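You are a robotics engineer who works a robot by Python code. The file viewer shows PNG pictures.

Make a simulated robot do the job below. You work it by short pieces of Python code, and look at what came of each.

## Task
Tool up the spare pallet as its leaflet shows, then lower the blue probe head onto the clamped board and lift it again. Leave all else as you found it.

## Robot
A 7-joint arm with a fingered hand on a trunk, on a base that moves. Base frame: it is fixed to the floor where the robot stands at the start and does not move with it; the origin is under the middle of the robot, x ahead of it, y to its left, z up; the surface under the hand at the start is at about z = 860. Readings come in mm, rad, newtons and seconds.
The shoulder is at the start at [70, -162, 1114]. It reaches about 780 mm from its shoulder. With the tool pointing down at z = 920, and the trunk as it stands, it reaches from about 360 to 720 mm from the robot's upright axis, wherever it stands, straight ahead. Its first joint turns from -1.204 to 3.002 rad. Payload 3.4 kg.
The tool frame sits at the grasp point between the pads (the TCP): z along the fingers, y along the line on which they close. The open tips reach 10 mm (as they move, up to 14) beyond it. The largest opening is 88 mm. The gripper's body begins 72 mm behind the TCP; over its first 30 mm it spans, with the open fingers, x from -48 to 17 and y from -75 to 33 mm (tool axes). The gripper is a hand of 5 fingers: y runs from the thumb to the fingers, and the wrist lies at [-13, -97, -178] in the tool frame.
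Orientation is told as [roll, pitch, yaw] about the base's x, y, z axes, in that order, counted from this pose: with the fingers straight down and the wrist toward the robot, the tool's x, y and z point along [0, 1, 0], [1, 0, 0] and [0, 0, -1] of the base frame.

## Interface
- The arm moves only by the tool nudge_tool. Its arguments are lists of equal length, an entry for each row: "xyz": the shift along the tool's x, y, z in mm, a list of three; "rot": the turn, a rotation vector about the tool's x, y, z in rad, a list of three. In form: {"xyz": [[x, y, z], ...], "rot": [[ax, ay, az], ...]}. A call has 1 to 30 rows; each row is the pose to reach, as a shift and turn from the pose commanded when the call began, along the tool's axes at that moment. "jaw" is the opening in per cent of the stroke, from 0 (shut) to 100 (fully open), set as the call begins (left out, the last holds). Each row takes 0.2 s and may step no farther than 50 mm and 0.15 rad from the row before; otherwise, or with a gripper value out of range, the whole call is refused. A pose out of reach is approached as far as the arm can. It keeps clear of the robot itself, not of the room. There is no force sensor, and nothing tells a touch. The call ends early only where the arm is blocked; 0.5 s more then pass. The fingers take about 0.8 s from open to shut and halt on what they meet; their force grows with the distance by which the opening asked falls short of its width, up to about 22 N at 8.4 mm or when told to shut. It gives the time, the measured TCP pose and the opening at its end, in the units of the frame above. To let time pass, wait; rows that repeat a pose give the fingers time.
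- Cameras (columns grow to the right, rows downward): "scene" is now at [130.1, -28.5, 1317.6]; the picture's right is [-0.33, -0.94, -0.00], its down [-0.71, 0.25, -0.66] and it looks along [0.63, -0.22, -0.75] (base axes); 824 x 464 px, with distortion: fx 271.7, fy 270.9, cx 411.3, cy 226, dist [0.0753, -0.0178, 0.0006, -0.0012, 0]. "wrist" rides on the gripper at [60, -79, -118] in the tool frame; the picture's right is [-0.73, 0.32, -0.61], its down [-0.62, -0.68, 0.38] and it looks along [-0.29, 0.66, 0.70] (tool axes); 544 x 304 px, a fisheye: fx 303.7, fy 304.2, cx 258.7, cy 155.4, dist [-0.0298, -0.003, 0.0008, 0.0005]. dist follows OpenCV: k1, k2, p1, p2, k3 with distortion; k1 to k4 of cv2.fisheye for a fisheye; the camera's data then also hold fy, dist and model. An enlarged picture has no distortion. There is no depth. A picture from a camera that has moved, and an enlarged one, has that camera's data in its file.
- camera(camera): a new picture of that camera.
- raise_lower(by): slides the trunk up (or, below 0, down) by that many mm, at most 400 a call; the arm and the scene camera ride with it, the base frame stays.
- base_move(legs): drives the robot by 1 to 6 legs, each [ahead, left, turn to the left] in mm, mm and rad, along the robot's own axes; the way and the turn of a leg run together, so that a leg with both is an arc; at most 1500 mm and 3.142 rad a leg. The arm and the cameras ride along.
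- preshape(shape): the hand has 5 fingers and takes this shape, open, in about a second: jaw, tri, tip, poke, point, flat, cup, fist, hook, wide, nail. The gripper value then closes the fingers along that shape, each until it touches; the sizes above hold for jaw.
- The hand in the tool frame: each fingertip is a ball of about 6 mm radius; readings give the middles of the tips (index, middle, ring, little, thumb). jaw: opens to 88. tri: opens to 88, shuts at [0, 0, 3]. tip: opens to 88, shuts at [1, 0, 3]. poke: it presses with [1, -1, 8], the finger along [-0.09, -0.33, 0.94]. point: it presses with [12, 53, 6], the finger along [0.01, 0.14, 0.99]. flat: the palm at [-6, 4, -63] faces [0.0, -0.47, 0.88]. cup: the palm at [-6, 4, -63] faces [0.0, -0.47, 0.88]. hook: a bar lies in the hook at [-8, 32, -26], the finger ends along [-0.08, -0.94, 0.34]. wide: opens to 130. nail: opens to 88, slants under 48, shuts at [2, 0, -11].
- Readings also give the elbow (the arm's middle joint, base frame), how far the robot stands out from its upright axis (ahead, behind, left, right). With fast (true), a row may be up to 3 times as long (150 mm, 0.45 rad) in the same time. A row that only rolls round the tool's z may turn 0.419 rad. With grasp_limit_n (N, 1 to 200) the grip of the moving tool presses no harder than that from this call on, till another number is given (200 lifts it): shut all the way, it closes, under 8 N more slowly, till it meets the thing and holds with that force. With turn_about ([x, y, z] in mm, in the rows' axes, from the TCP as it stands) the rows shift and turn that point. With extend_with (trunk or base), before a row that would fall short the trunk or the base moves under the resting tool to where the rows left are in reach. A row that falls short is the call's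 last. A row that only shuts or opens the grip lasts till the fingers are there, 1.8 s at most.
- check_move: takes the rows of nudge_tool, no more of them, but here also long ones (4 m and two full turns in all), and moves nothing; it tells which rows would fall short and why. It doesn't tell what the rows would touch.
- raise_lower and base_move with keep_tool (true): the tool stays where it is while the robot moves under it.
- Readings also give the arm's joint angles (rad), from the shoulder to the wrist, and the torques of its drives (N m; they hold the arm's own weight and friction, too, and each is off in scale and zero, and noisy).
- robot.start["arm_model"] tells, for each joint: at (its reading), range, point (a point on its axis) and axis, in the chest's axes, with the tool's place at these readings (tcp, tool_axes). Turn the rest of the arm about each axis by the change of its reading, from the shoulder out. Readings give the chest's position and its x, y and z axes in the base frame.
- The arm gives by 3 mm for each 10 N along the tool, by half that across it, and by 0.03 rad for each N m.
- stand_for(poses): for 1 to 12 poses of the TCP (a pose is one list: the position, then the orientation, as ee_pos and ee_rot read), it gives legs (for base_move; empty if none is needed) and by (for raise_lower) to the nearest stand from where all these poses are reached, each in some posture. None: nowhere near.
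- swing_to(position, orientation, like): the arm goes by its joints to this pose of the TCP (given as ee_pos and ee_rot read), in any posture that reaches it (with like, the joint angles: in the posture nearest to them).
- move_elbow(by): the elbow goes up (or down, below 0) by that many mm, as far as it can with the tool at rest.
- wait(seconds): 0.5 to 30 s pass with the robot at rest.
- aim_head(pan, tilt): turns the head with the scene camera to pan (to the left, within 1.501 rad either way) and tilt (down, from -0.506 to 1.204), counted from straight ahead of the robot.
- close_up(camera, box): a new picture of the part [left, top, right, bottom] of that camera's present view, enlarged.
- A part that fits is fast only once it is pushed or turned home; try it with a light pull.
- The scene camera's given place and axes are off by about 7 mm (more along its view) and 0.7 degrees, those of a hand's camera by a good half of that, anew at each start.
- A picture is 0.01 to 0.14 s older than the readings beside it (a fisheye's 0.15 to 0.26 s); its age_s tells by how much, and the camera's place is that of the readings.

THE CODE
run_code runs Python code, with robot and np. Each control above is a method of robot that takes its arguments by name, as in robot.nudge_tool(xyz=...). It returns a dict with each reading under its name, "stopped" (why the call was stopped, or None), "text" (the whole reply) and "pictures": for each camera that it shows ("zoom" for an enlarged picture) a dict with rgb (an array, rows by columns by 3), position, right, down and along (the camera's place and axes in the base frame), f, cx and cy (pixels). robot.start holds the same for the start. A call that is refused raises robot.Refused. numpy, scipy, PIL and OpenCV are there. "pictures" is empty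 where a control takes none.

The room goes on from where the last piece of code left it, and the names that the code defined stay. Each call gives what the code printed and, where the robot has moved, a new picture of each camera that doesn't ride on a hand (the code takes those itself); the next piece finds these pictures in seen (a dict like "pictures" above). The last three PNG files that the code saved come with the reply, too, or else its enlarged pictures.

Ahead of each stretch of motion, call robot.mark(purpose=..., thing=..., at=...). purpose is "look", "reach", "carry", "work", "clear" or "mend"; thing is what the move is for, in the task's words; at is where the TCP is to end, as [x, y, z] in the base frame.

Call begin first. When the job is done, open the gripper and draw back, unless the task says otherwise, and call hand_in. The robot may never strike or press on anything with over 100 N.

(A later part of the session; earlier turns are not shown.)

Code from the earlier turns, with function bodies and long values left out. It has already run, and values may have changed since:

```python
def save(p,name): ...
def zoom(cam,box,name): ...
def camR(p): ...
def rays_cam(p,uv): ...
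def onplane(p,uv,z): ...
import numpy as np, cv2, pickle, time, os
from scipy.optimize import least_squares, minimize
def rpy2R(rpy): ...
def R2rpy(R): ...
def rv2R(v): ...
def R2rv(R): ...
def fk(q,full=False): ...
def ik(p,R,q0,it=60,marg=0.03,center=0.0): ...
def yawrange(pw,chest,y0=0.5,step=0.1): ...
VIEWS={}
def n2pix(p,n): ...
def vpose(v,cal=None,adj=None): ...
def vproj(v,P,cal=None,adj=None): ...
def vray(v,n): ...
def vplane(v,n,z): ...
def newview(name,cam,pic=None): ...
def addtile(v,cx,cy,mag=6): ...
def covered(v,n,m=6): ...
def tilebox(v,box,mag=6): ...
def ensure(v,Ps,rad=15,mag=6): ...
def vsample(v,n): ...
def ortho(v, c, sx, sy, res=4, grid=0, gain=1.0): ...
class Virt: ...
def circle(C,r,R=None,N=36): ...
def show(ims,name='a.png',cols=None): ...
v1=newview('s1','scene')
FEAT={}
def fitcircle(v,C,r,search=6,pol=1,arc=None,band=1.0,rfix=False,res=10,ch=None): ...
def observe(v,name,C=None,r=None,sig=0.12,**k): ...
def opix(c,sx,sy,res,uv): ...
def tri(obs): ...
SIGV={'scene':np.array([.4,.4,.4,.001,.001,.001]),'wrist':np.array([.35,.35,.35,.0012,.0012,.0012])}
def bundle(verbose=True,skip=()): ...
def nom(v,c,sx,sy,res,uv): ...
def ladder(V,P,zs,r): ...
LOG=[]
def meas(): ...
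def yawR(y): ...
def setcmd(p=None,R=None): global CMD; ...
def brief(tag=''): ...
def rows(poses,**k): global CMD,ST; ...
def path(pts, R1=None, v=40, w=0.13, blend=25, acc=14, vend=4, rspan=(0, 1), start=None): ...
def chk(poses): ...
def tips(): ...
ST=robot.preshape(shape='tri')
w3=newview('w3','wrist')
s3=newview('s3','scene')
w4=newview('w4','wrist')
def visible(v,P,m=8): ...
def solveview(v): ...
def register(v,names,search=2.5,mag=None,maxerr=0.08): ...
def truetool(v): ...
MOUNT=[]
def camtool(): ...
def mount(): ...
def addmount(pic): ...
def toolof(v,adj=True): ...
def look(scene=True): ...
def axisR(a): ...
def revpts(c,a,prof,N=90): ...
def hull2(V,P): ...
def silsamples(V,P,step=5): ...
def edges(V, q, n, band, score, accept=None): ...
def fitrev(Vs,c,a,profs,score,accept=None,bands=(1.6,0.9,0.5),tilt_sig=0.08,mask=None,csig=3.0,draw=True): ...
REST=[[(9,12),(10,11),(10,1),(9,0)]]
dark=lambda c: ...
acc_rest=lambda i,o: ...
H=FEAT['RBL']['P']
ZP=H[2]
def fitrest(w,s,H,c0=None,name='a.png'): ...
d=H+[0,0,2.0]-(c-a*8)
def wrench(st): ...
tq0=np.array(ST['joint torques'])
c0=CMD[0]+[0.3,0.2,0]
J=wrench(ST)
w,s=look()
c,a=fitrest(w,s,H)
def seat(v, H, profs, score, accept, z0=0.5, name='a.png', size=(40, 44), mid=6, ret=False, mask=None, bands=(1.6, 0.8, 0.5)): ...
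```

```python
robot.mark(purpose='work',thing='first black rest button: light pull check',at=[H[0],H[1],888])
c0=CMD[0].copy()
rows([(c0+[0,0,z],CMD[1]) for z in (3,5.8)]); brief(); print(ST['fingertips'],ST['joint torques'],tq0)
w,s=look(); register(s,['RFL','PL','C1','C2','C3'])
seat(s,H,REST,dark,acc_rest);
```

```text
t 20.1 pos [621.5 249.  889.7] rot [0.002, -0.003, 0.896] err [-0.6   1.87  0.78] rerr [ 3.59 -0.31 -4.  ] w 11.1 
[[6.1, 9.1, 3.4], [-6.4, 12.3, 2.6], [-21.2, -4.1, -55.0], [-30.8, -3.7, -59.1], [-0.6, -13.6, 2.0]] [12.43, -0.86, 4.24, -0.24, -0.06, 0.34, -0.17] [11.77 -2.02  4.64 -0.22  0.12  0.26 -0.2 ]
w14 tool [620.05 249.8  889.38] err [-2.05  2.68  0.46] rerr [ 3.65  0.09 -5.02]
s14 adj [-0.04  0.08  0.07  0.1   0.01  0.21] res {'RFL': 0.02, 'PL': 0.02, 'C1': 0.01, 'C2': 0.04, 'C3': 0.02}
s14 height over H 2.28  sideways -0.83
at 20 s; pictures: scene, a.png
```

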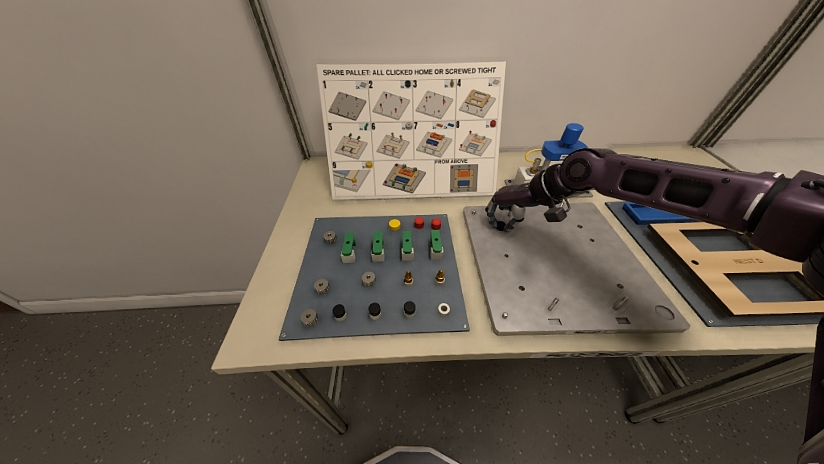

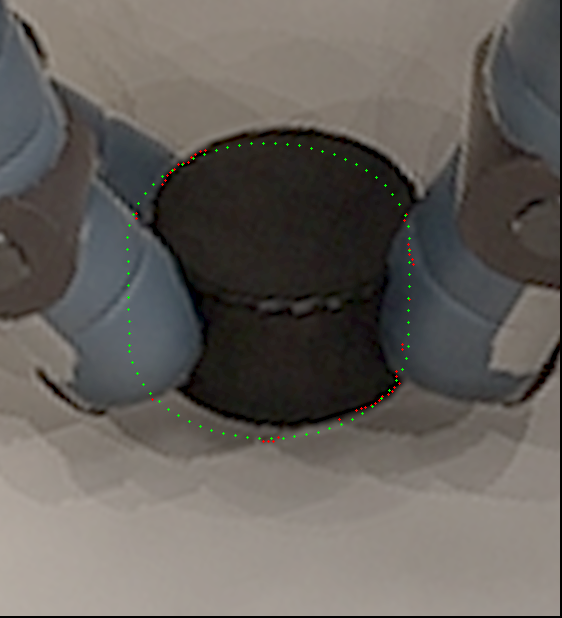

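```python
seat(s,H,REST,dark,acc_rest,z0=3.6,name=None)
seat(s3,FEAT['K2']['P']-[0,0,12],REST,dark,acc_rest,z0=0,name=None)
robot.mark(purpose='work',thing='first black rest button: press home',at=[H[0],H[1],886])
c0=CMD[0].copy()
rows([(c0-[0,0,z],CMD[1]) for z in (3,6,8.5,11,11)]); brief(); print(ST['fingertips'],ST['joint torques'],tq0)
print('F',np.linalg.lstsq(wrench(ST)[:3].T,np.array(ST['joint torques'])-tq0,rcond=None)[0])
w,s=look(); register(s,['RFL','PL','C1','C2','C3'])
V=seat(s,H,REST,dark,acc_rest,z0=0,name=None)
ensure(w,[H+[0,0,6]],17,4)
show([V,Virt(w,H+[0,0,6],40,44,14,1.8)])
```

```text
s14 height over H 3.57  sideways 0.43
s3 height over H 0.37  sideways -0.16
 t 21.4 pos [622.6 248.5 886.8] rot [-0.002, -0.008, 0.893] err [0.5  1.37 8.88] rerr [ 5.   -6.56 -7.01] w 12.2 
[[6.1, 8.8, 2.8], [-8.0, 13.0, 2.9], [-21.2, -4.1, -55.0], [-30.8, -3.7, -59.1], [-0.1, -12.5, 2.1]] [6.06, -1.86, -0.07, 0.11, -0.39, -0.82, -0.21] [11.77 -2.02  4.64 -0.22  0.12  0.26 -0.2 ]
F [ -0.24  -0.52 -11.87]
w15 tool [620.79 248.36 886.88] err [-1.3   1.23  8.96] rerr [ 3.17 -6.25 -4.85]
s15 adj [-0.08  0.06  0.07  0.12  0.08  0.12] res {'RFL': 0.02, 'PL': 0.02, 'C1': 0.02, 'C2': 0.04, 'C3': 0.01}
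s15 height over H 0.29  sideways 0.36
at 21 s; pictures: scene, a.png
```

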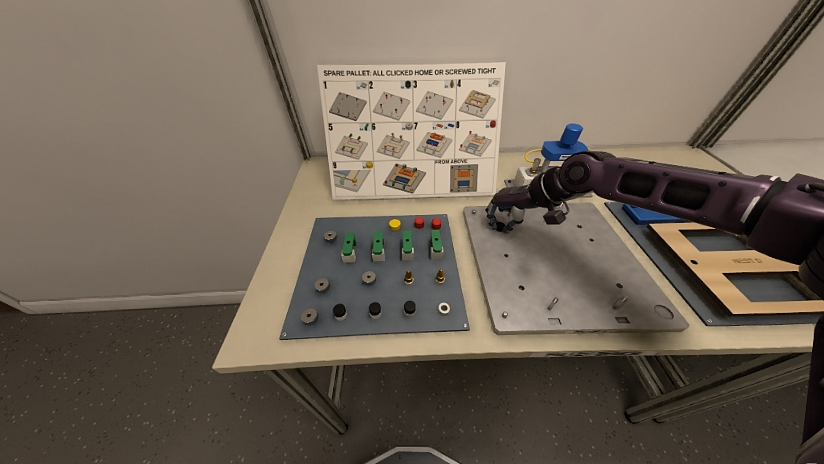

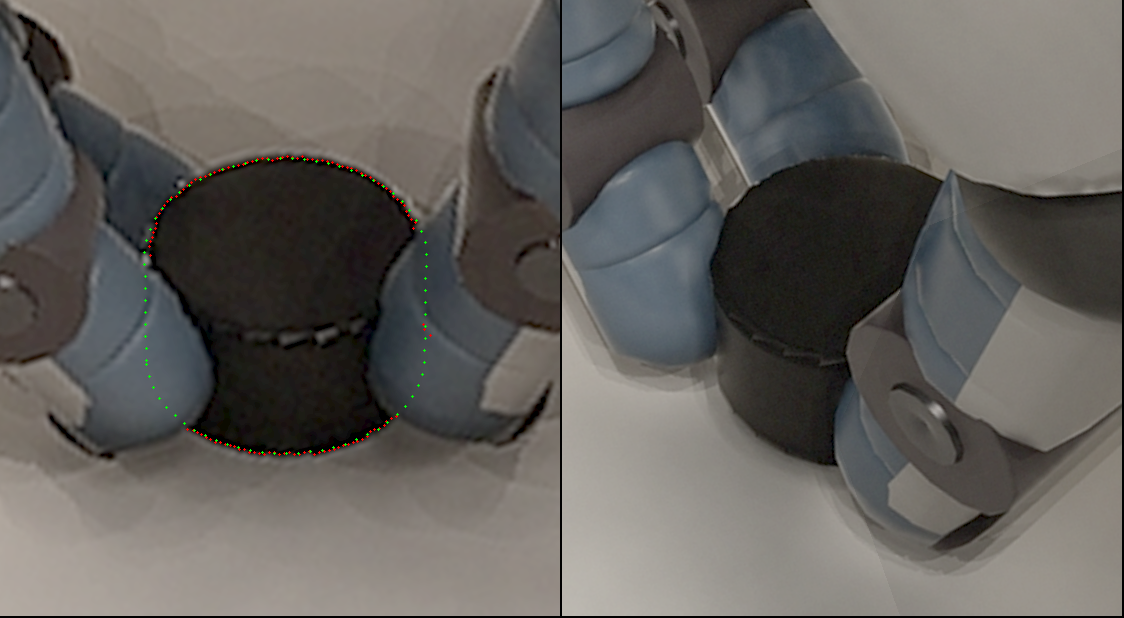

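```python
robot.mark(purpose='work',thing='first black rest button: light pull check',at=[H[0],H[1],888])
c0=CMD[0].copy()
rows([(c0+[0,0,z],CMD[1]) for z in (5,9,11)]); brief(); print(ST['fingertips'],ST['joint torques'],tq0)
print('F',np.linalg.lstsq(wrench(ST)[:3].T,np.array(ST['joint torques'])-tq0,rcond=None)[0])
w,s=look(); register(s,['RFL','PL','C1','C2','C3'])
seat(s,H,REST,dark,acc_rest,z0=1.5,bands=(2.5,1,.5));
```

```text
t 22.5 pos [620.8 248.  888.2] rot [0.003, -0.001, 0.897] err [-1.3   0.87 -0.72] rerr [ 2.65  1.72 -3.  ] w 12.1 
[[5.8, 10.4, 2.5], [-9.4, 10.6, 3.0], [-21.2, -4.1, -55.0], [-30.8, -3.7, -59.1], [3.1, -12.4, 1.0]] [12.4, -0.99, 4.57, -0.28, 0.06, 0.11, -0.19] [11.77 -2.02  4.64 -0.22  0.12  0.26 -0.2 ]
F [-2.18 -2.1   2.21]
w16 tool [620.42 247.91 888.48] err [-1.67  0.79 -0.44] rerr [ 2.4  -0.25 -2.33]
s16 adj [-0.03  0.08  0.04  0.13  0.05  0.22] res {'RFL': 0.02, 'PL': 0.01, 'C1': 0.01, 'C2': 0.04, 'C3': 0.01}
s16 height over H 3.00  sideways 0.45
at 23 s; pictures: scene, a.png
```

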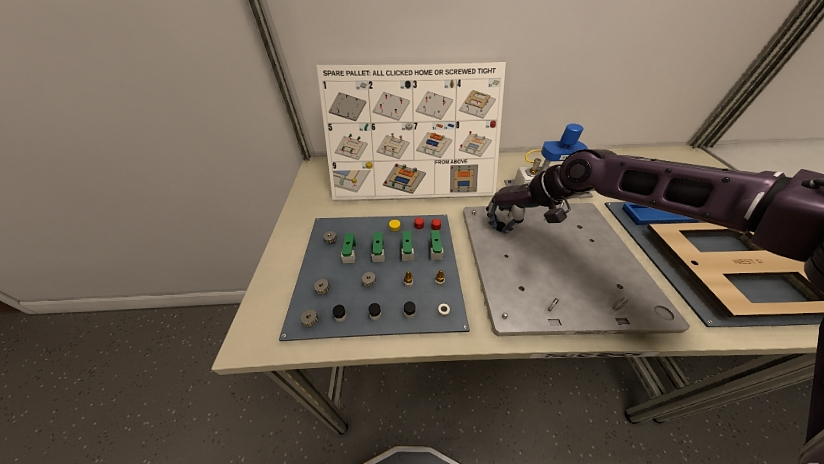

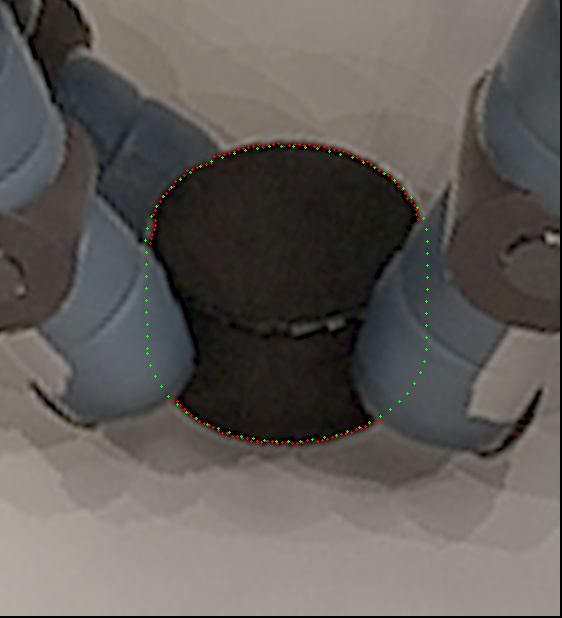

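```python
for cmd,st in LOG[-6:]:
    print(cmd[0],st['ee_pos'],st['joint angles'],st['joint torques'],st['chest axes'][2],st['chest position'])
a=zoom('scene',[365,76,455,126],'z1.png')
a=zoom('scene',[392,76,420,92],'z2.png')
a=zoom('scene',[436,76,464,92],'z3.png')
```

```text
[623.26 246.24 904.5 ] [622.8, 247.1, 905.2] [1.789, 0.883, -2.012, 1.511, 2.026, -0.709, -0.487] [12.21, -1.54, 4.86, -0.34, 0.11, 0.19, -0.18] [0.0009, -0.0019, 1.0] [61.7, 434.6, 1113.3]
[621.8  246.93 895.12] [621.0, 248.4, 895.0] [1.766, 0.885, -2.016, 1.518, 2.012, -0.686, -0.485] [11.77, -2.02, 4.64, -0.22, 0.12, 0.26, -0.2] [0.001, -0.0019, 1.0] [61.8, 434.7, 1113.3]
[622.1  247.13 883.12] [621.8, 247.8, 885.0] [1.742, 0.883, -2.011, 1.51, 2.007, -0.67, -0.492] [9.48, -1.9, 2.62, 0.03, -0.07, -0.26, -0.23] [0.0003, -0.0017, 1.0] [60.5, 434.5, 1113.7]
[622.1  247.13 888.92] [621.5, 249.0, 889.7] [1.747, 0.883, -2.007, 1.511, 2.007, -0.681, -0.489] [12.43, -0.86, 4.24, -0.24, -0.06, 0.34, -0.17] [0.001, -0.0018, 1.0] [61.3, 434.4, 1113.6]
[622.1  247.13 877.92] [622.6, 248.5, 886.8] [1.731, 0.883, -2.002, 1.508, 2.002, -0.67, -0.496] [6.06, -1.86, -0.07, 0.11, -0.39, -0.82, -0.21] [-0.0008, -0.0012, 1.0] [60.5, 435.4, 1113.0]
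[622.1  247.13 888.92] [620.8, 248.0, 888.2] [1.759, 0.881, -2.03, 1.513, 2.021, -0.668, -0.497] [12.4, -0.99, 4.57, -0.28, 0.06, 0.11, -0.19] [0.0011, -0.0018, 1.0] [60.9, 435.0, 1113.9]
at 23 s; pictures: z1.png, z2.png, z3.png
```

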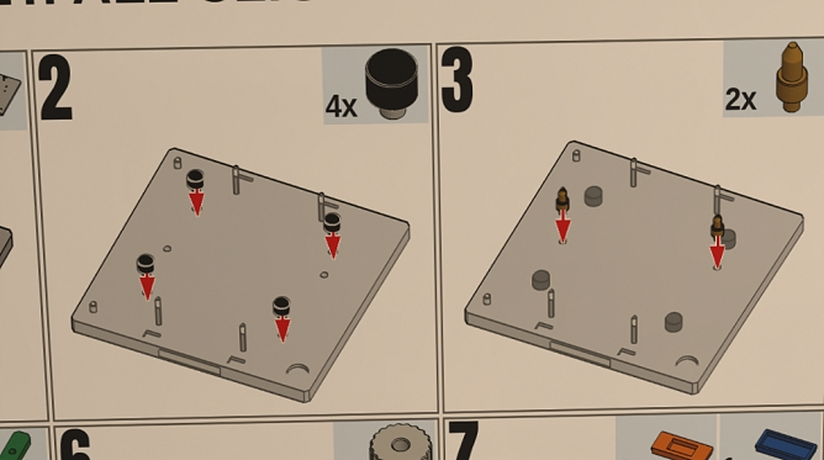

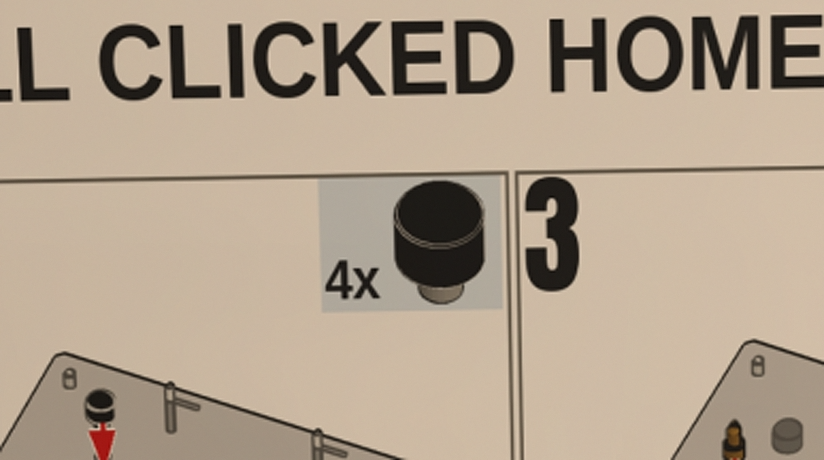

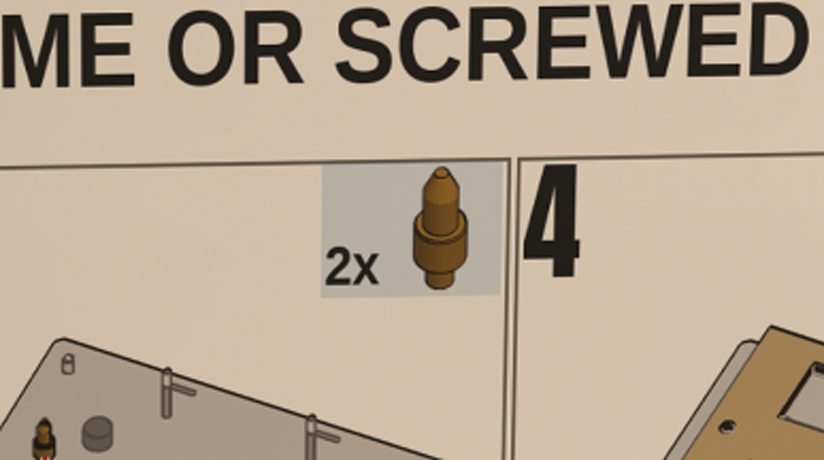

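```python
Vs=[]
for n in ('12','13','15','16'):
    ww=VIEWS['w'+n]; ss=VIEWS['s'+n]; p,R=toolof(ww); p=(p+np.array(ww['st']['ee_pos']))/2
    V=Virt(ss,H+[0,0,8],56,40,11,2.0)
    for t in (p+np.array(ww['st']['fingertips'])@R.T)[[0,1,4]]:
        V.circ(t,6,R=V.R); V.dots([[t[0],t[1],ZP]],(255,0,0)); V.circ([t[0],t[1],ZP],3,(255,0,0))
    V.circ(H,10,(255,255,0)); Vs.append(V)
show(Vs,'a.png',2)
```

```text
at 23 s; pictures: a.png
```

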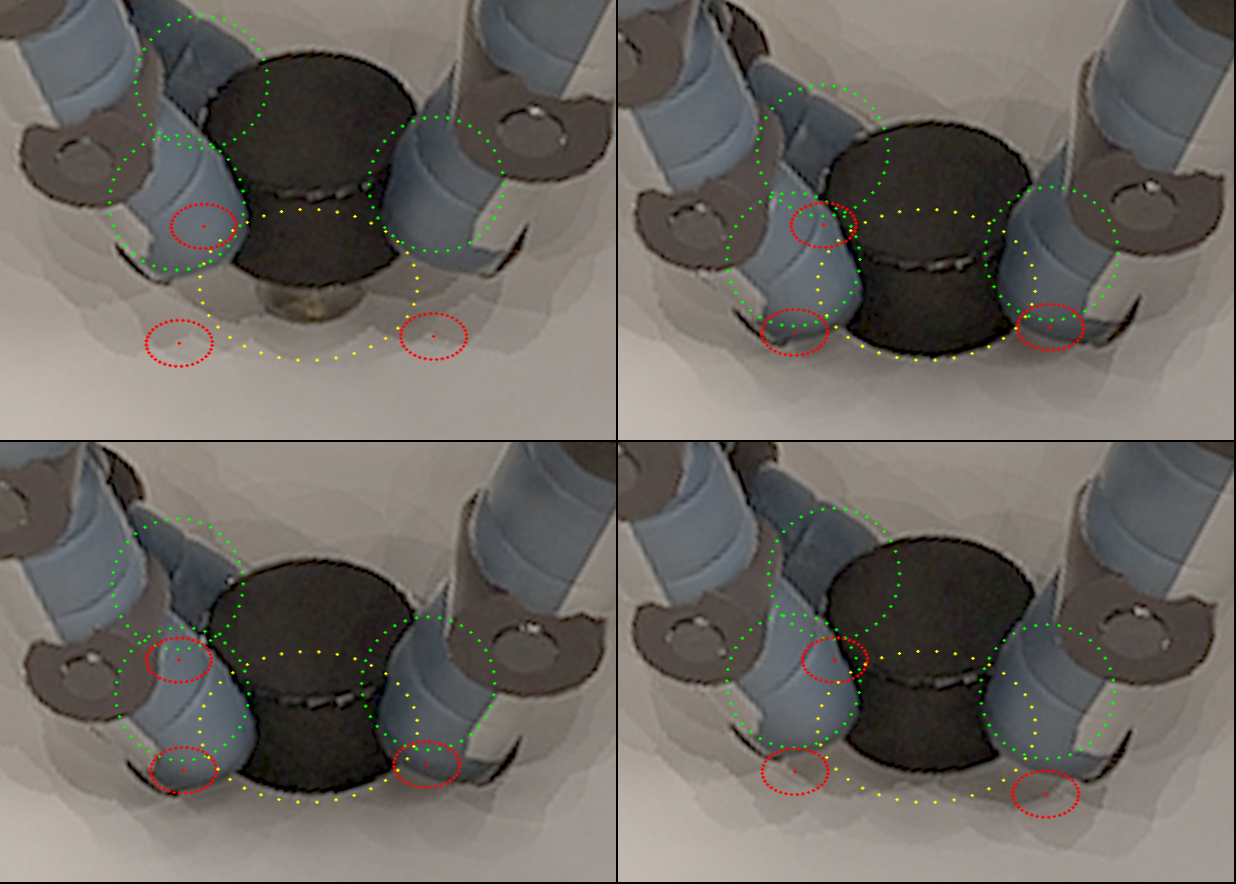

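```python
robot.mark(purpose='mend',thing='first black rest button: grip higher and press home',at=[H[0],H[1],889])
c1=np.array([H[0]+1.0,H[1]-1.2,889.8])
rows([(CMD[0],CMD[1]),(c1,CMD[1])],jaw=28); brief()
rows([CMD],jaw=0); brief(); print(ST['fingertips']); tq0=np.array(ST['joint torques'])
w,s=look(); register(s,['RFL','PL','C1','C2','C3']); V1=seat(s,H,REST,dark,acc_rest,z0=0.5,name=None)
rows([(c1-[0,0,z],CMD[1]) for z in (3,6,9,12,12)]); brief(); print(ST['fingertips'])
print('F',np.linalg.lstsq(wrench(ST)[:3].T,np.array(ST['joint torques'])-tq0,rcond=None)[0])
w,s=look(); register(s,['RFL','PL','C1','C2','C3']); V2=seat(s,H,REST,dark,acc_rest,z0=0,name=None)
show([V1,V2])
```

```text
t 24.0 pos [622.3 245.5 889.7] rot [0.003, -0.003, 0.897] err [-1.75  0.36 -0.1 ] rerr [ 4.22  0.48 -3.  ] w 25.1 
 t 25.4 pos [622.2 245.5 889.4] rot [0.003, -0.001, 0.895] err [-1.85  0.36 -0.4 ] rerr [ 2.65  1.72 -5.  ] w 13.0 
[[7.9, 11.8, 3.6], [-7.2, 12.2, 2.7], [-20.8, -6.3, -50.1], [-30.2, -6.6, -54.5], [1.3, -11.6, 1.5]]
w17 tool [623.12 247.21 891.13] err [-0.93  2.07  1.33] rerr [ 3.03 -1.58 -4.12]
s17 adj [-0.02  0.1   0.08  0.17 -0.08  0.21] res {'RFL': 0.02, 'PL': 0.01, 'C1': 0.01, 'C2': 0.04, 'C3': 0.02}
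s17 height over H 1.28  sideways -0.10
 t 26.5 pos [622.  246.4 887.5] rot [-0.001, -0.011, 0.893] err [-2.05  1.26  9.7 ] rerr [ 7.97 -7.65 -7.01] w 13.1 
[[7.2, 10.9, 3.8], [-8.2, 11.8, 2.4], [-21.1, -5.1, -53.9], [-31.2, -4.8, -59.0], [1.1, -12.0, 1.2]]
F [  1.76   0.45 -16.41]
w18 tool [623.48 246.33 888.1 ] err [-0.57  1.19 10.3 ] rerr [ 6.55 -9.73 -4.06]
s18 adj [-0.04  0.08  0.06  0.11 -0.03  0.22] res {'RFL': 0.03, 'PL': 0.01, 'C1': 0.01, 'C2': 0.04, 'C3': 0.02}
s18 height over H 0.44  sideways -0.06
at 27 s; pictures: scene, a.png
```

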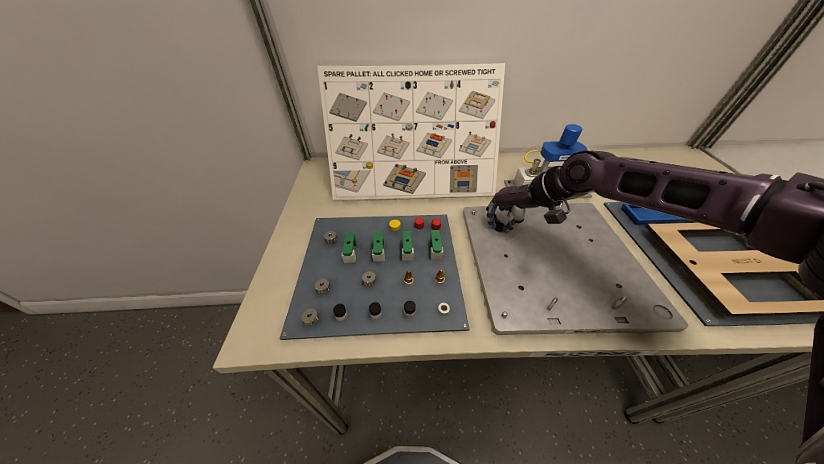

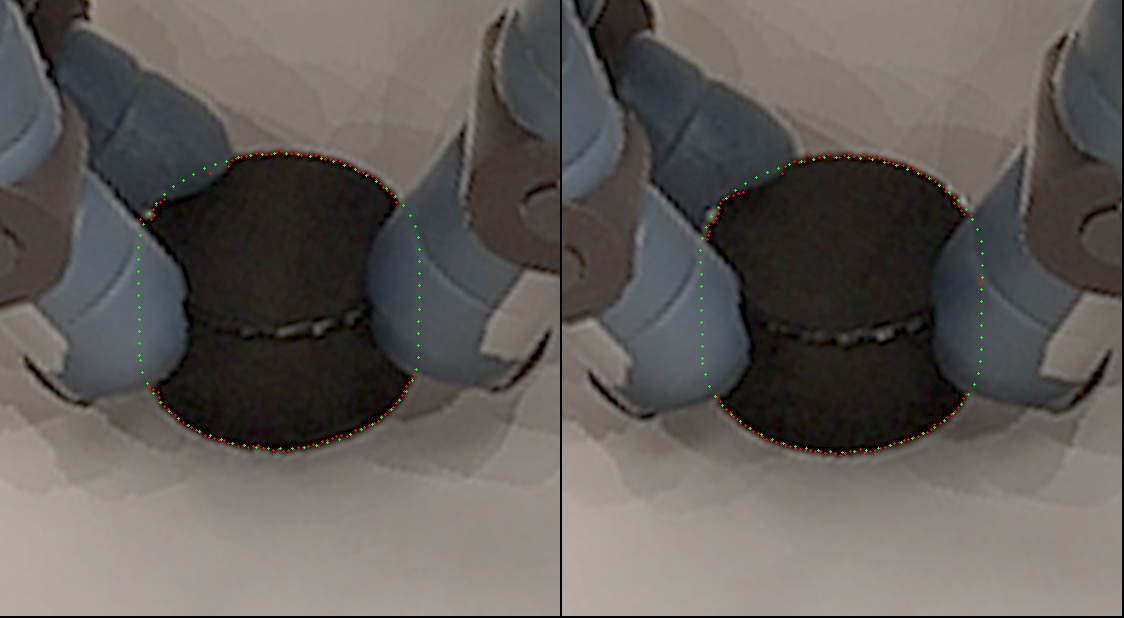

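```python
robot.mark(purpose='work',thing='first black rest button: light pull check',at=[H[0],H[1],891])
rows([(c1+[0,0,z],CMD[1]) for z in (-6,-1,2)]); brief(); print(ST['fingertips'])
print('F',np.linalg.lstsq(wrench(ST)[:3].T,np.array(ST['joint torques'])-tq0,rcond=None)[0])
w,s=look(); register(s,['RFL','PL','C1','C2','C3']); V2=seat(s,H,REST,dark,acc_rest,z0=1.5,bands=(2.5,1,.5))
```

```text
t 27.5 pos [621.5 246.8 893.4] rot [0.002, -0.003, 0.894] err [-2.55  1.66  1.6 ] rerr [ 3.59 -0.31 -6.  ] w 12.8 
[[7.2, 10.9, 3.8], [-7.6, 11.7, 3.4], [-21.0, -4.9, -55.0], [-31.2, -4.8, -59.0], [1.1, -12.0, 1.2]]
F [-0.95 -0.42  0.27]
w19 tool [621.96 247.75 892.84] err [-2.09  2.61  1.04] rerr [ 1.84 -2.05 -3.3 ]
s19 adj [-0.03  0.07  0.01  0.13  0.07  0.15] res {'RFL': 0.01, 'PL': 0.0, 'C1': 0.0, 'C2': 0.03, 'C3': 0.02}
s19 height over H 3.15  sideways 0.10
at 28 s; pictures: scene, a.png
```

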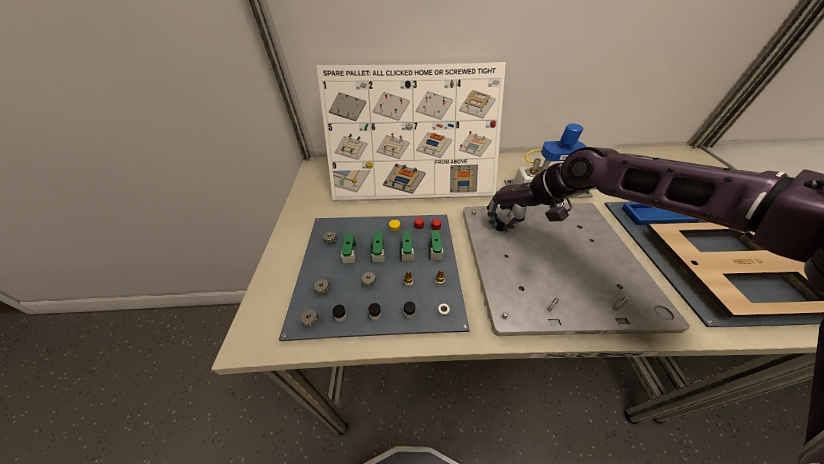

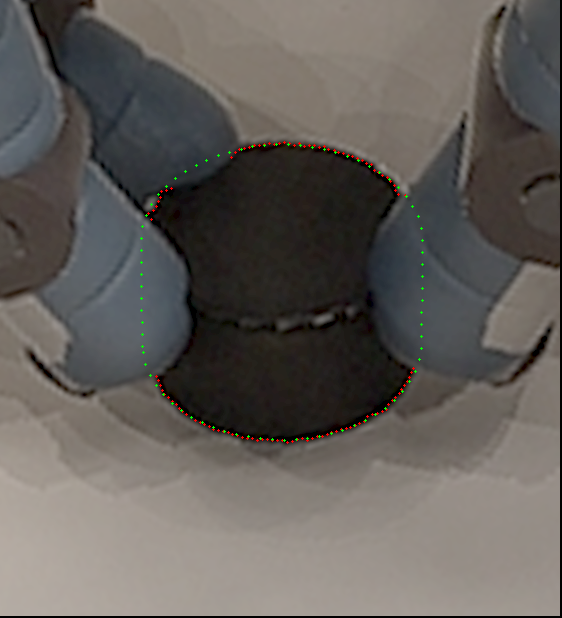

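```python
K=FEAT['K1']['P']; ensure(s,[K-[0,0,14],FEAT['K2']['P']-[0,0,10]],15); ensure(s,[[410,335,864]],10)
register(s,['K2','K3','N1'])
Vs=[]
V=Virt(s,K-[0,0,14],30,30,20,1.3)
for r,z,col in ((5.4,875.5,(255,0,0)),(9.5,875.5,(255,0,0)),(10,864,(0,255,255))): V.circ([K[0],K[1],z],r,col)
Vs.append(V)
K2=FEAT['K2']['P']
for v in (v1,w3,w4):
    V=Virt(v,K2-[0,0,11],30,30,20,1.8)
    V.circ(K2,9,(255,0,0)); V.circ(K2-[0,0,11],10,(0,255,0)); V.circ([K2[0],K2[1],864],10,(0,255,255)); Vs.append(V)
show(Vs,'a.png',2)
for z in (874.5,875.5): print(z,fitcircle(s,[K[0],K[1],z],5.4,search=1.5)[:3],K)
```

```text
s19 adj [-0.05  0.05 -0.01  0.13  0.03  0.2 ] res {'RFL': 0.0, 'PL': 0.0, 'C1': 0.01, 'C2': 0.03, 'C3': 0.01, 'K2': 0.11, 'K3': 0.11, 'N1': 0.1}
874.5 (array([430.63, 384.29, 874.5 ]), np.float64(5.505296700054966), np.float64(0.01624900121296946)) [430.75 384.25 886.32]
875.5 (array([430.11, 384.42, 875.5 ]), np.float64(5.495565532991075), np.float64(0.018774211802938368)) [430.75 384.25 886.32]
at 28 s; pictures: a.png
```

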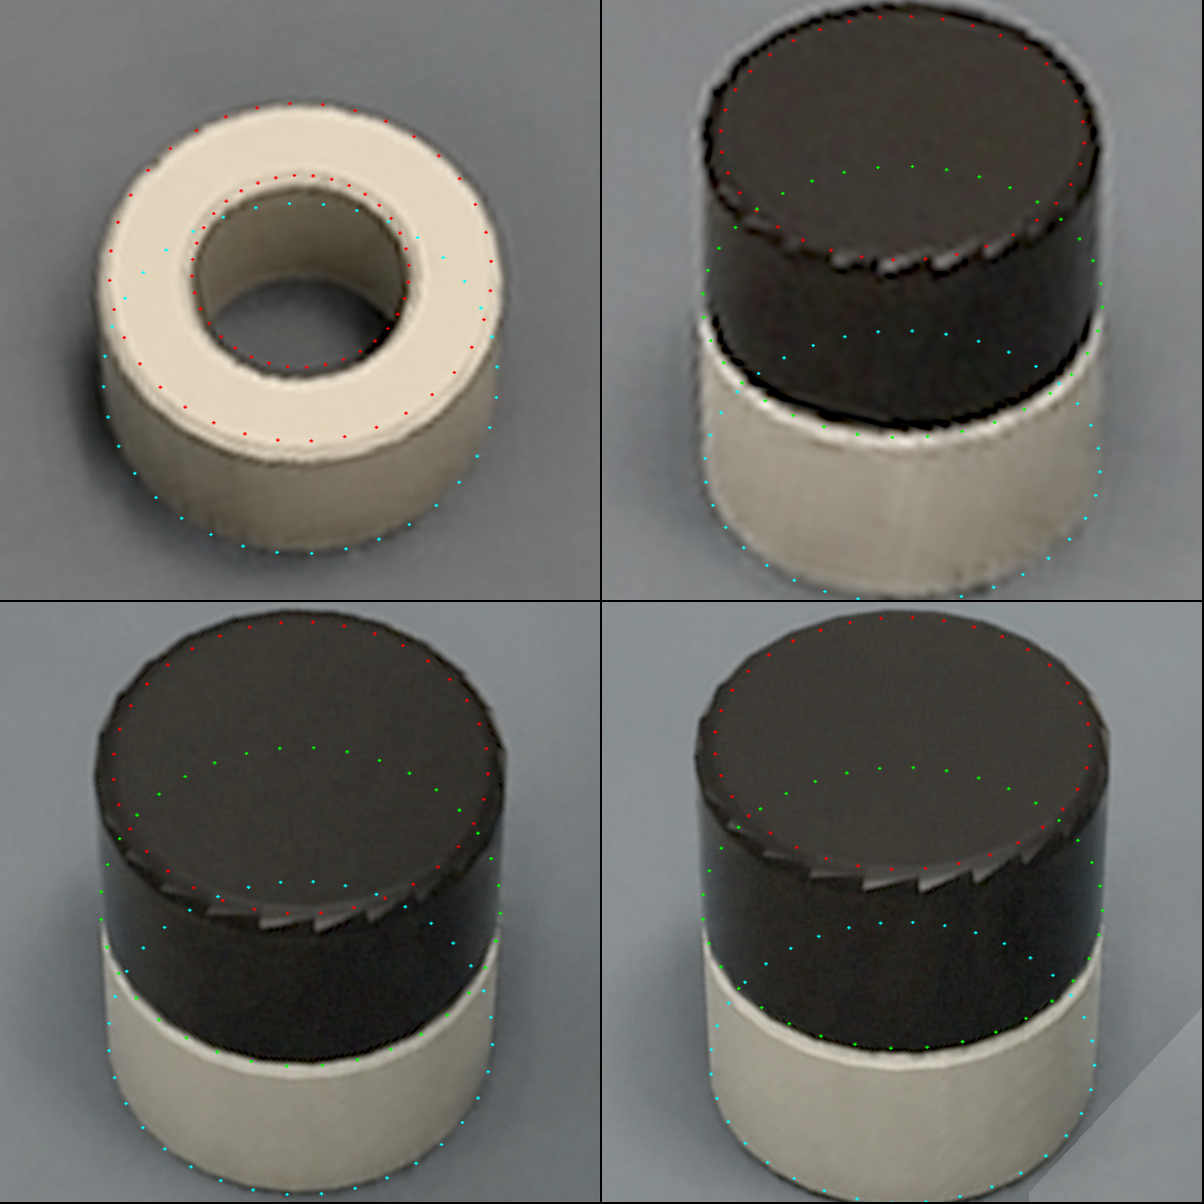

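```python
robot.mark(purpose='mend',thing='first black rest button: let it settle',at=[H[0],H[1],890])
rows([(c1+[0,0,1],CMD[1])]*3,jaw=33); brief(); print(ST['fingertips'])
w,s=look(); register(s,['RFL','PL','C1','C2','C3']); V2=seat(s,H,REST,dark,acc_rest,z0=1.0,bands=(2,1,.5),name=None)
register(w,['PL']); V3=seat(w,H,REST,dark,acc_rest,z0=1.0,bands=(2,1,.5),name=None)
show([V2,V3])
```

```text
t 28.6 pos [621.7 246.2 891.4] rot [0.003, -0.003, 0.896] err [-2.35  1.06  0.6 ] rerr [ 4.22  0.48 -4.  ] w 30.5 
[[6.8, 19.7, 3.2], [-7.2, 20.7, 3.7], [-20.8, -6.3, -50.1], [-30.8, -5.9, -54.5], [0.3, -22.6, 2.6]]
w20 tool [622.52 247.22 892.03] err [-1.53  2.08  1.23] rerr [ 3.86  0.73 -2.99]
s20 adj [-0.02  0.09  0.08  0.17 -0.08  0.16] res {'RFL': 0.01, 'PL': 0.01, 'C1': 0.01, 'C2': 0.03, 'C3': 0.01}
s20 height over H 0.04  sideways 0.29
w20 adj [-0.15 -0.29 -0.1  -0.48  0.27 -0.02] res {'PL': 0.04}
w20 height over H -0.26  sideways -0.05
at 29 s; pictures: scene, a.png
```

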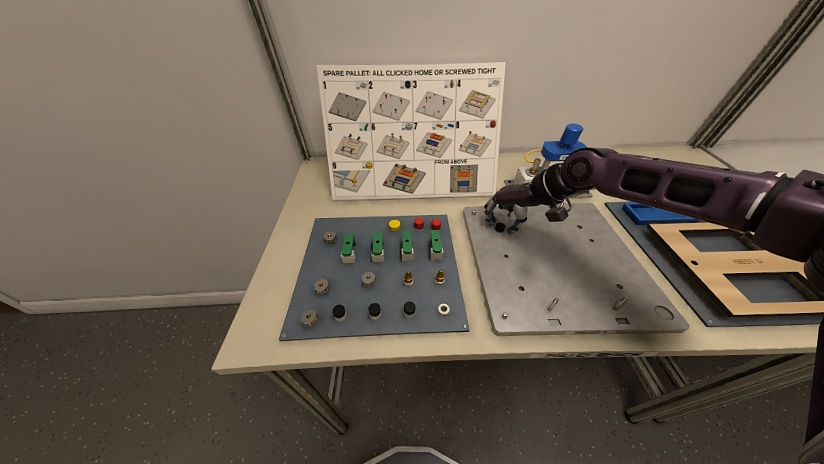

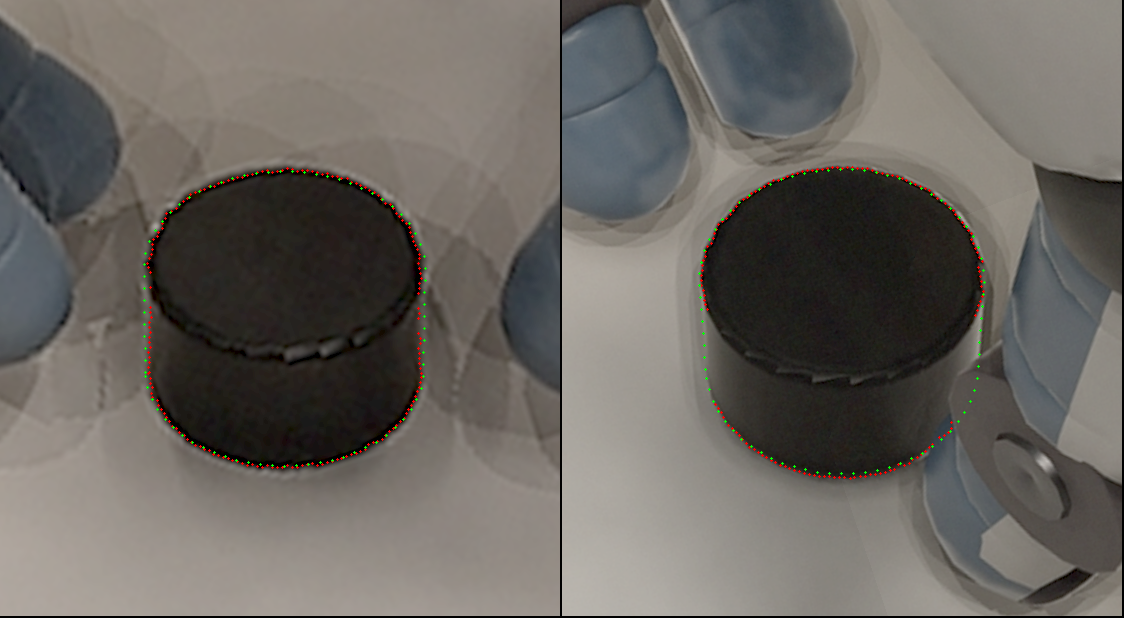

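```python
robot.mark(purpose='work',thing='first black rest button: press and turn home',at=[H[0],H[1],888])
c1=np.array([H[0]+1.2,H[1]-1.2,890.2])
rows([(c1,CMD[1])],jaw=0); brief(); tq0=np.array(ST['joint torques'])
rows([(c1-[0,0,z],CMD[1]) for z in (4,8,12,16,19,19)]); brief(); print(ST['fingertips'])
print('F',np.linalg.lstsq(wrench(ST)[:3].T,np.array(ST['joint torques'])-tq0,rcond=None)[0])
w,s=look(); register(s,['RFL','PL','C1','C2','C3']); V1=seat(s,H,REST,dark,acc_rest,z0=0,name=None)
ps=[(c1-[0,0,z],yawR(0.9-a)) for z,a in ((13,.1),(8,.3),(6,.55),(6,.8),(6,1.05),(6,1.3),(6,1.5),(6,1.6))]
print(chk(ps)); show([V1])
```

```text
t 30.2 pos [623.2 246.6 892.1] rot [0.002, -0.005, 0.894] err [-1.05  1.46  1.9 ] rerr [ 5.16 -1.56 -5.99] w 11.5 
 t 31.5 pos [622.2 249.1 885.6] rot [-0.004, -0.014, 0.895] err [-2.05  3.96 14.4 ] rerr [  8.45 -11.86  -5.03] w 11.6 
[[6.4, 8.8, 3.5], [-11.5, 7.5, 1.7], [-21.2, -3.9, -55.3], [-31.2, -5.5, -58.8], [-1.4, -13.9, 1.7]]
F [  2.44   0.63 -23.38]
w21 tool [622.07 248.31 886.02] err [-2.18  3.17 14.82] rerr [  7.84 -12.66  -5.81]
s21 adj [-0.03  0.1   0.08  0.18 -0.05  0.26] res {'RFL': 0.02, 'PL': 0.01, 'C1': 0.02, 'C2': 0.04, 'C3': 0.01}
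s21 height over H 0.04  sideways 0.24
every row is in reach
fingertips at the last pose, as now bent (base frame): [[634.0, 246.0, 882.0], [621.0, 232.0, 883.0], [606.0, 233.0, 940.0], [599.0, 226.0, 944.0], [612.0, 254.0, 883.0]]
at 32 s; pictures: scene, a.png
```

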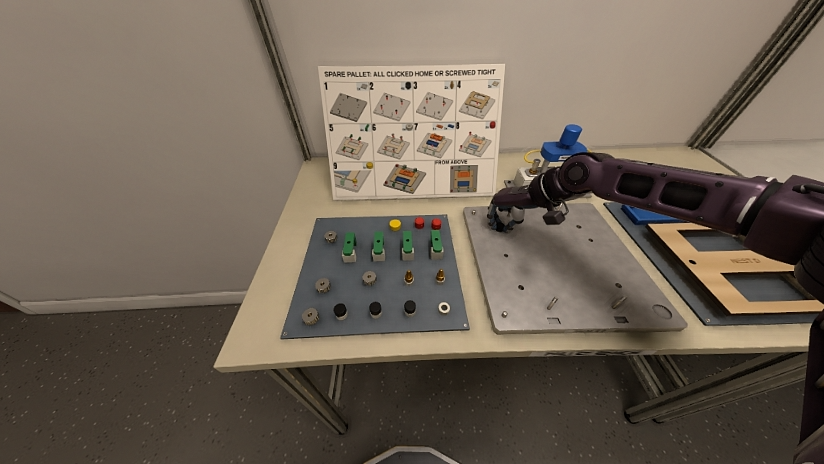

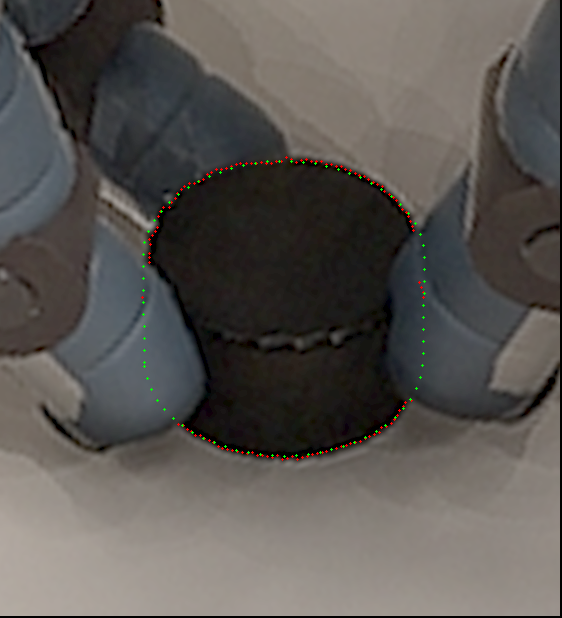

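```python
robot.mark(purpose='work',thing='first black rest button: light pull check',at=[H[0],H[1],890])
rows([(c1+[0,0,z],CMD[1]) for z in (-12,-6,-2,-0.5)]); brief(); print(ST['fingertips'])
print('F',np.linalg.lstsq(wrench(ST)[:3].T,np.array(ST['joint torques'])-tq0,rcond=None)[0])
w,s=look(); register(s,['RFL','PL','C1','C2','C3']); V2=seat(s,H,REST,dark,acc_rest,z0=1.0,bands=(2.5,1,.5))
```

```text
t 32.8 pos [624.2 245.2 889.5] rot [0.003, -0.003, 0.895] err [-0.05  0.06 -0.2 ] rerr [ 4.22  0.47 -5.  ] w 8.9 
[[12.4, 8.8, 2.3], [-9.3, 8.4, 3.1], [-21.2, -3.9, -55.3], [-31.2, -5.5, -58.8], [-2.1, -12.4, 0.5]]
F [-1.93  0.74  1.67]
w22 tool [623.22 245.46 890.42] err [-1.03  0.32  0.72] rerr [ 4.51 -1.13 -2.31]
s22 adj [-0.05  0.07  0.11  0.14 -0.09  0.07] res {'RFL': 0.03, 'PL': 0.0, 'C1': 0.01, 'C2': 0.05, 'C3': 0.02}
s22 height over H 2.59  sideways -0.73
at 33 s; pictures: scene, a.png
```

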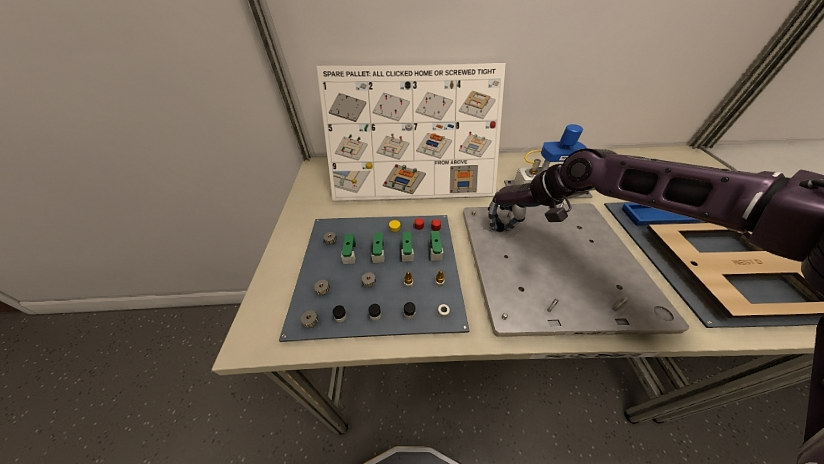

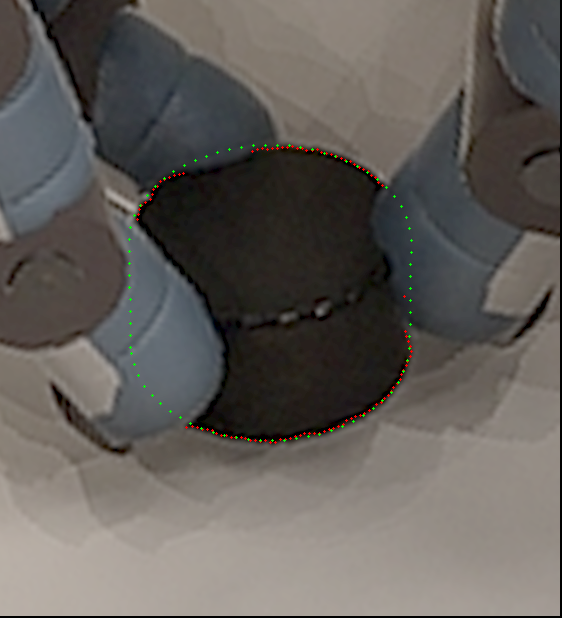

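```python
A=np.array(MOUNT); print(len(A),A.mean(0)*[1,1,1,1e3,1e3,1e3],A.std(0)*[1,1,1,1e3,1e3,1e3])
MNT=mount()
SIGV['wrist']=np.array([.6,.6,.6,.0012,.0012,.0012])
def rebase(dp=(0,0,0),dr=(0,0,0)):
    global CMD
    CMD=(CMD[0]+np.array(dp,float),rv2R(np.array(dr)/1e3)@CMD[1])
rebase([-1.2,1.1,0.4],[3.5,-0.7,-4])
robot.mark(purpose='carry',thing='first black rest button: seat it',at=[H[0],H[1],887])
rows([(CMD[0]-[0,0,1.5],CMD[1]),(CMD[0]-[0,0,3.2],CMD[1])])
K=FEAT['K2']['P']; g=np.array([K[0],K[1],K[2]+1.0]); c=CMD[0].copy()
robot.mark(purpose='reach',thing='second black rest button',at=g.tolist())
ps=[(c,CMD[1]),(c+[0,0,1],CMD[1])]+path([[c[0],c[1],935],[g[0],g[1],930],g],yawR(0.9),start=(c+[0,0,1],CMD[1]),blend=22)
rows(ps,jaw=38); brief(); w,s=look()
register(s,['RFL','PL','C1','C2','C3']); 
V=seat(s,H,REST,dark,acc_rest,z0=0,name=None)
ensure(w,[K],20,4); ensure(s,[K],20)
Vs=[Virt(v,K-[0,0,4],56,44,10,1.8) for v in (s,w)]
p,R=toolof(w)
for U in Vs:
    for t in (p+np.array(ST['fingertips'])@R.T)[[0,1,4]]: U.circ(t,6,R=U.R)
    U.circ(K,9,(255,0,0))
show(Vs+[V],'a.png',3)
```

```text
16 [  60.09  -78.88 -119.14 -686.47  796.35 2375.9 ] [0.96 0.81 0.89 1.2  1.5  1.56]
 t 37.9 pos [426.8 442.7 887.4] rot [-0.001, 0.005, 0.903] err [-1.   -1.51  0.08] rerr [-4.54  2.32  3.  ] w 34.8 
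w23 tool [428.07 442.26 887.26] err [ 0.27 -1.95 -0.07] rerr [-5.93 -0.43  3.41]
s23 adj [ 0.02  0.09  0.02  0.21 -0.08  0.25] res {'C1': 0.01, 'C2': 0.04, 'C3': 0.02}
s23 height over H -0.15  sideways -0.05
at 38 s; pictures: scene, a.png
```

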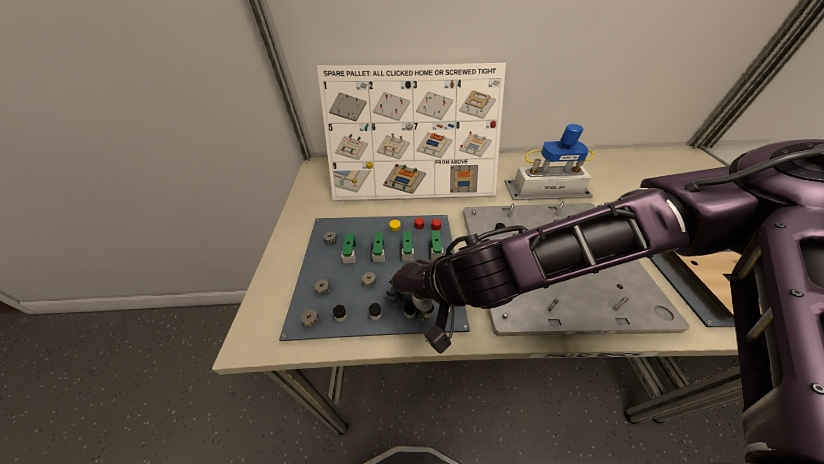

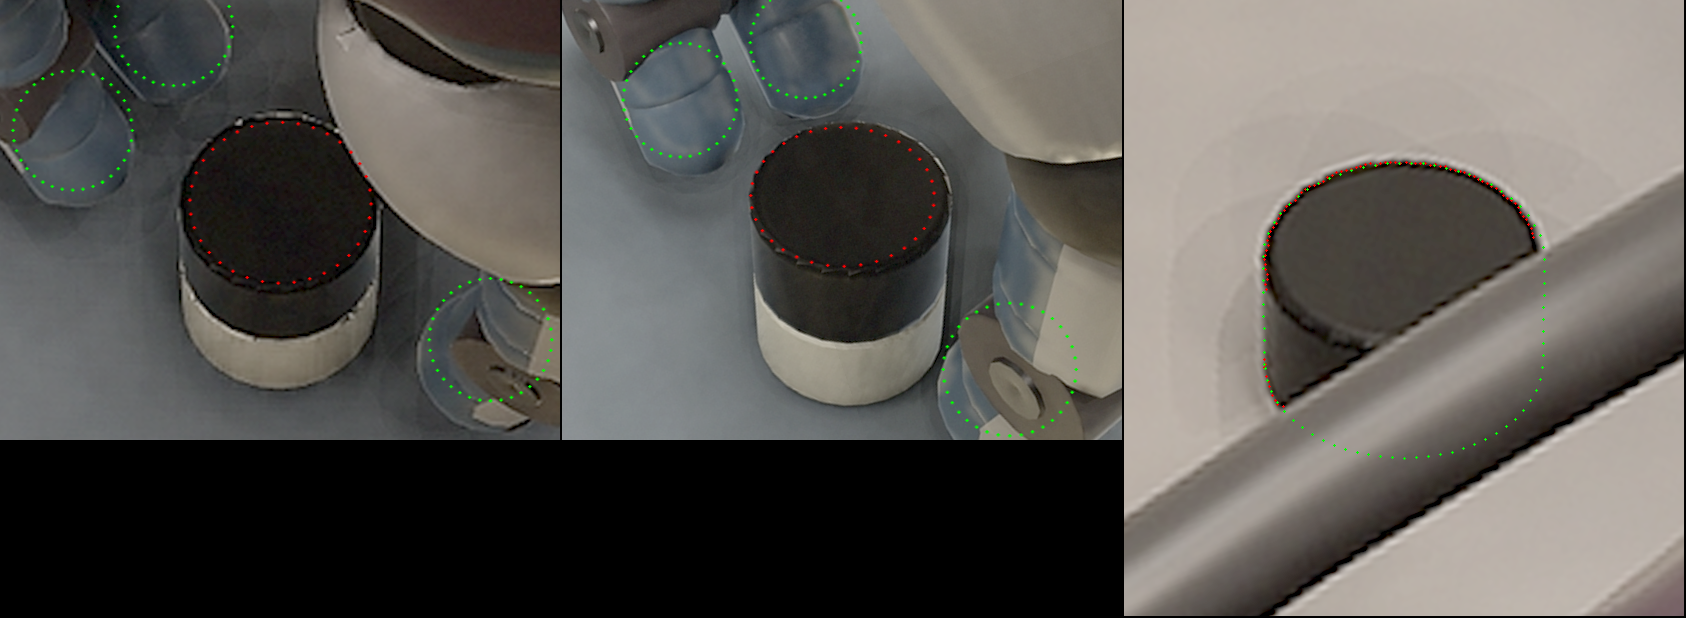

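```python
def lift_carry(tgt,R1=None,zc=938,lift=(5,13),zc2=None,**k):
    c=CMD[0]; ps=[(c+[0,0,z],CMD[1]) for z in lift]
    ps+=path([[c[0],c[1],zc],[tgt[0],tgt[1],zc2 or zc],tgt],R1,start=ps[-1],blend=25,rspan=(0.08,0.9))
    return ps
rows([(CMD[0]+[0.3,1.0,0],CMD[1])],jaw=0,grasp_limit_n=10); rows([CMD]) if ST['width']>22 else None; brief(); print(ST['fingertips'])
H=FEAT['RBR']['P']; tgt=np.array([H[0],H[1],ZP+13+10+3.5])
robot.mark(purpose='carry',thing='second black rest button to the back right hole',at=[H[0],H[1],888])
ps=lift_carry(tgt,yawR(0.7)); print(len(ps),chk(ps)[:200])
rows(ps); brief(); print(ST['fingertips'])
w,s=look(); ims=register(w,['RBR','PR'])+register(s,['RBR','PR','RFL','PL','C1','C2','C3'])
show(ims,'b.png')
c,a=fitrest(w,s,H,toolof(w)[0]-[0,0,12.5])
```

```text
t 38.8 pos [426.5 445.9 888. ] rot [-0.001, 0.005, 0.903] err [-1.6   0.69  0.68] rerr [-4.54  2.32  3.  ] w 17.6 
[[7.6, 12.6, 3.7], [-7.7, 13.2, 3.2], [-21.1, -5.7, -46.6], [-30.0, -6.7, -51.8], [0.5, -17.4, 2.3]]
17 every row is in reach
fingertips at the last pose, as now bent (base frame): [[635.0, 83.0, 898.0], [646.0, 72.0, 898.0], [641.0, 50.0, 949.0], [646.0, 43.0, 954.0], [619.0, 59.0, 900.0]]
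 t 42.8 pos [632.5  68.6 898.9] rot [0.002, 0.007, 0.701] err [ 0.91 -1.72 -2.09] rerr [-2.98  6.64  0.99] w 12.4 
[[8.1, 8.5, 2.6], [-7.9, 10.4, 3.5], [-21.3, -4.5, -55.0], [-30.4, -4.6, -58.4], [-1.3, -15.2, 1.9]]
w24 tool [632.69  68.63 899.44] err [ 1.1  -1.68 -1.55] rerr [-2.11  6.16  2.3 ]
w24 adj [ 0.3  -0.06  0.12 -0.03 -0.21 -0.02] res {'PR': 0.01}
s24 adj [-0.03  0.07  0.08  0.21  0.01  0.07] res {'RBR': 0.03, 'PR': 0.05, 'RFL': 0.02, 'PL': 0.01, 'C1': 0.01, 'C2': 0.02, 'C3': 0.01}
fit c [632.69  66.6  886.28] tilt mrad [-64.18 -28.84] sd [ 0.12  0.13  0.1  16.98 16.7 ] med res 0.07
in tool [-1.32 -1.44 13.31] tip-hole [ 1.61 -3.49  3.82]
at 43 s; pictures: scene, b.png, a.png
```

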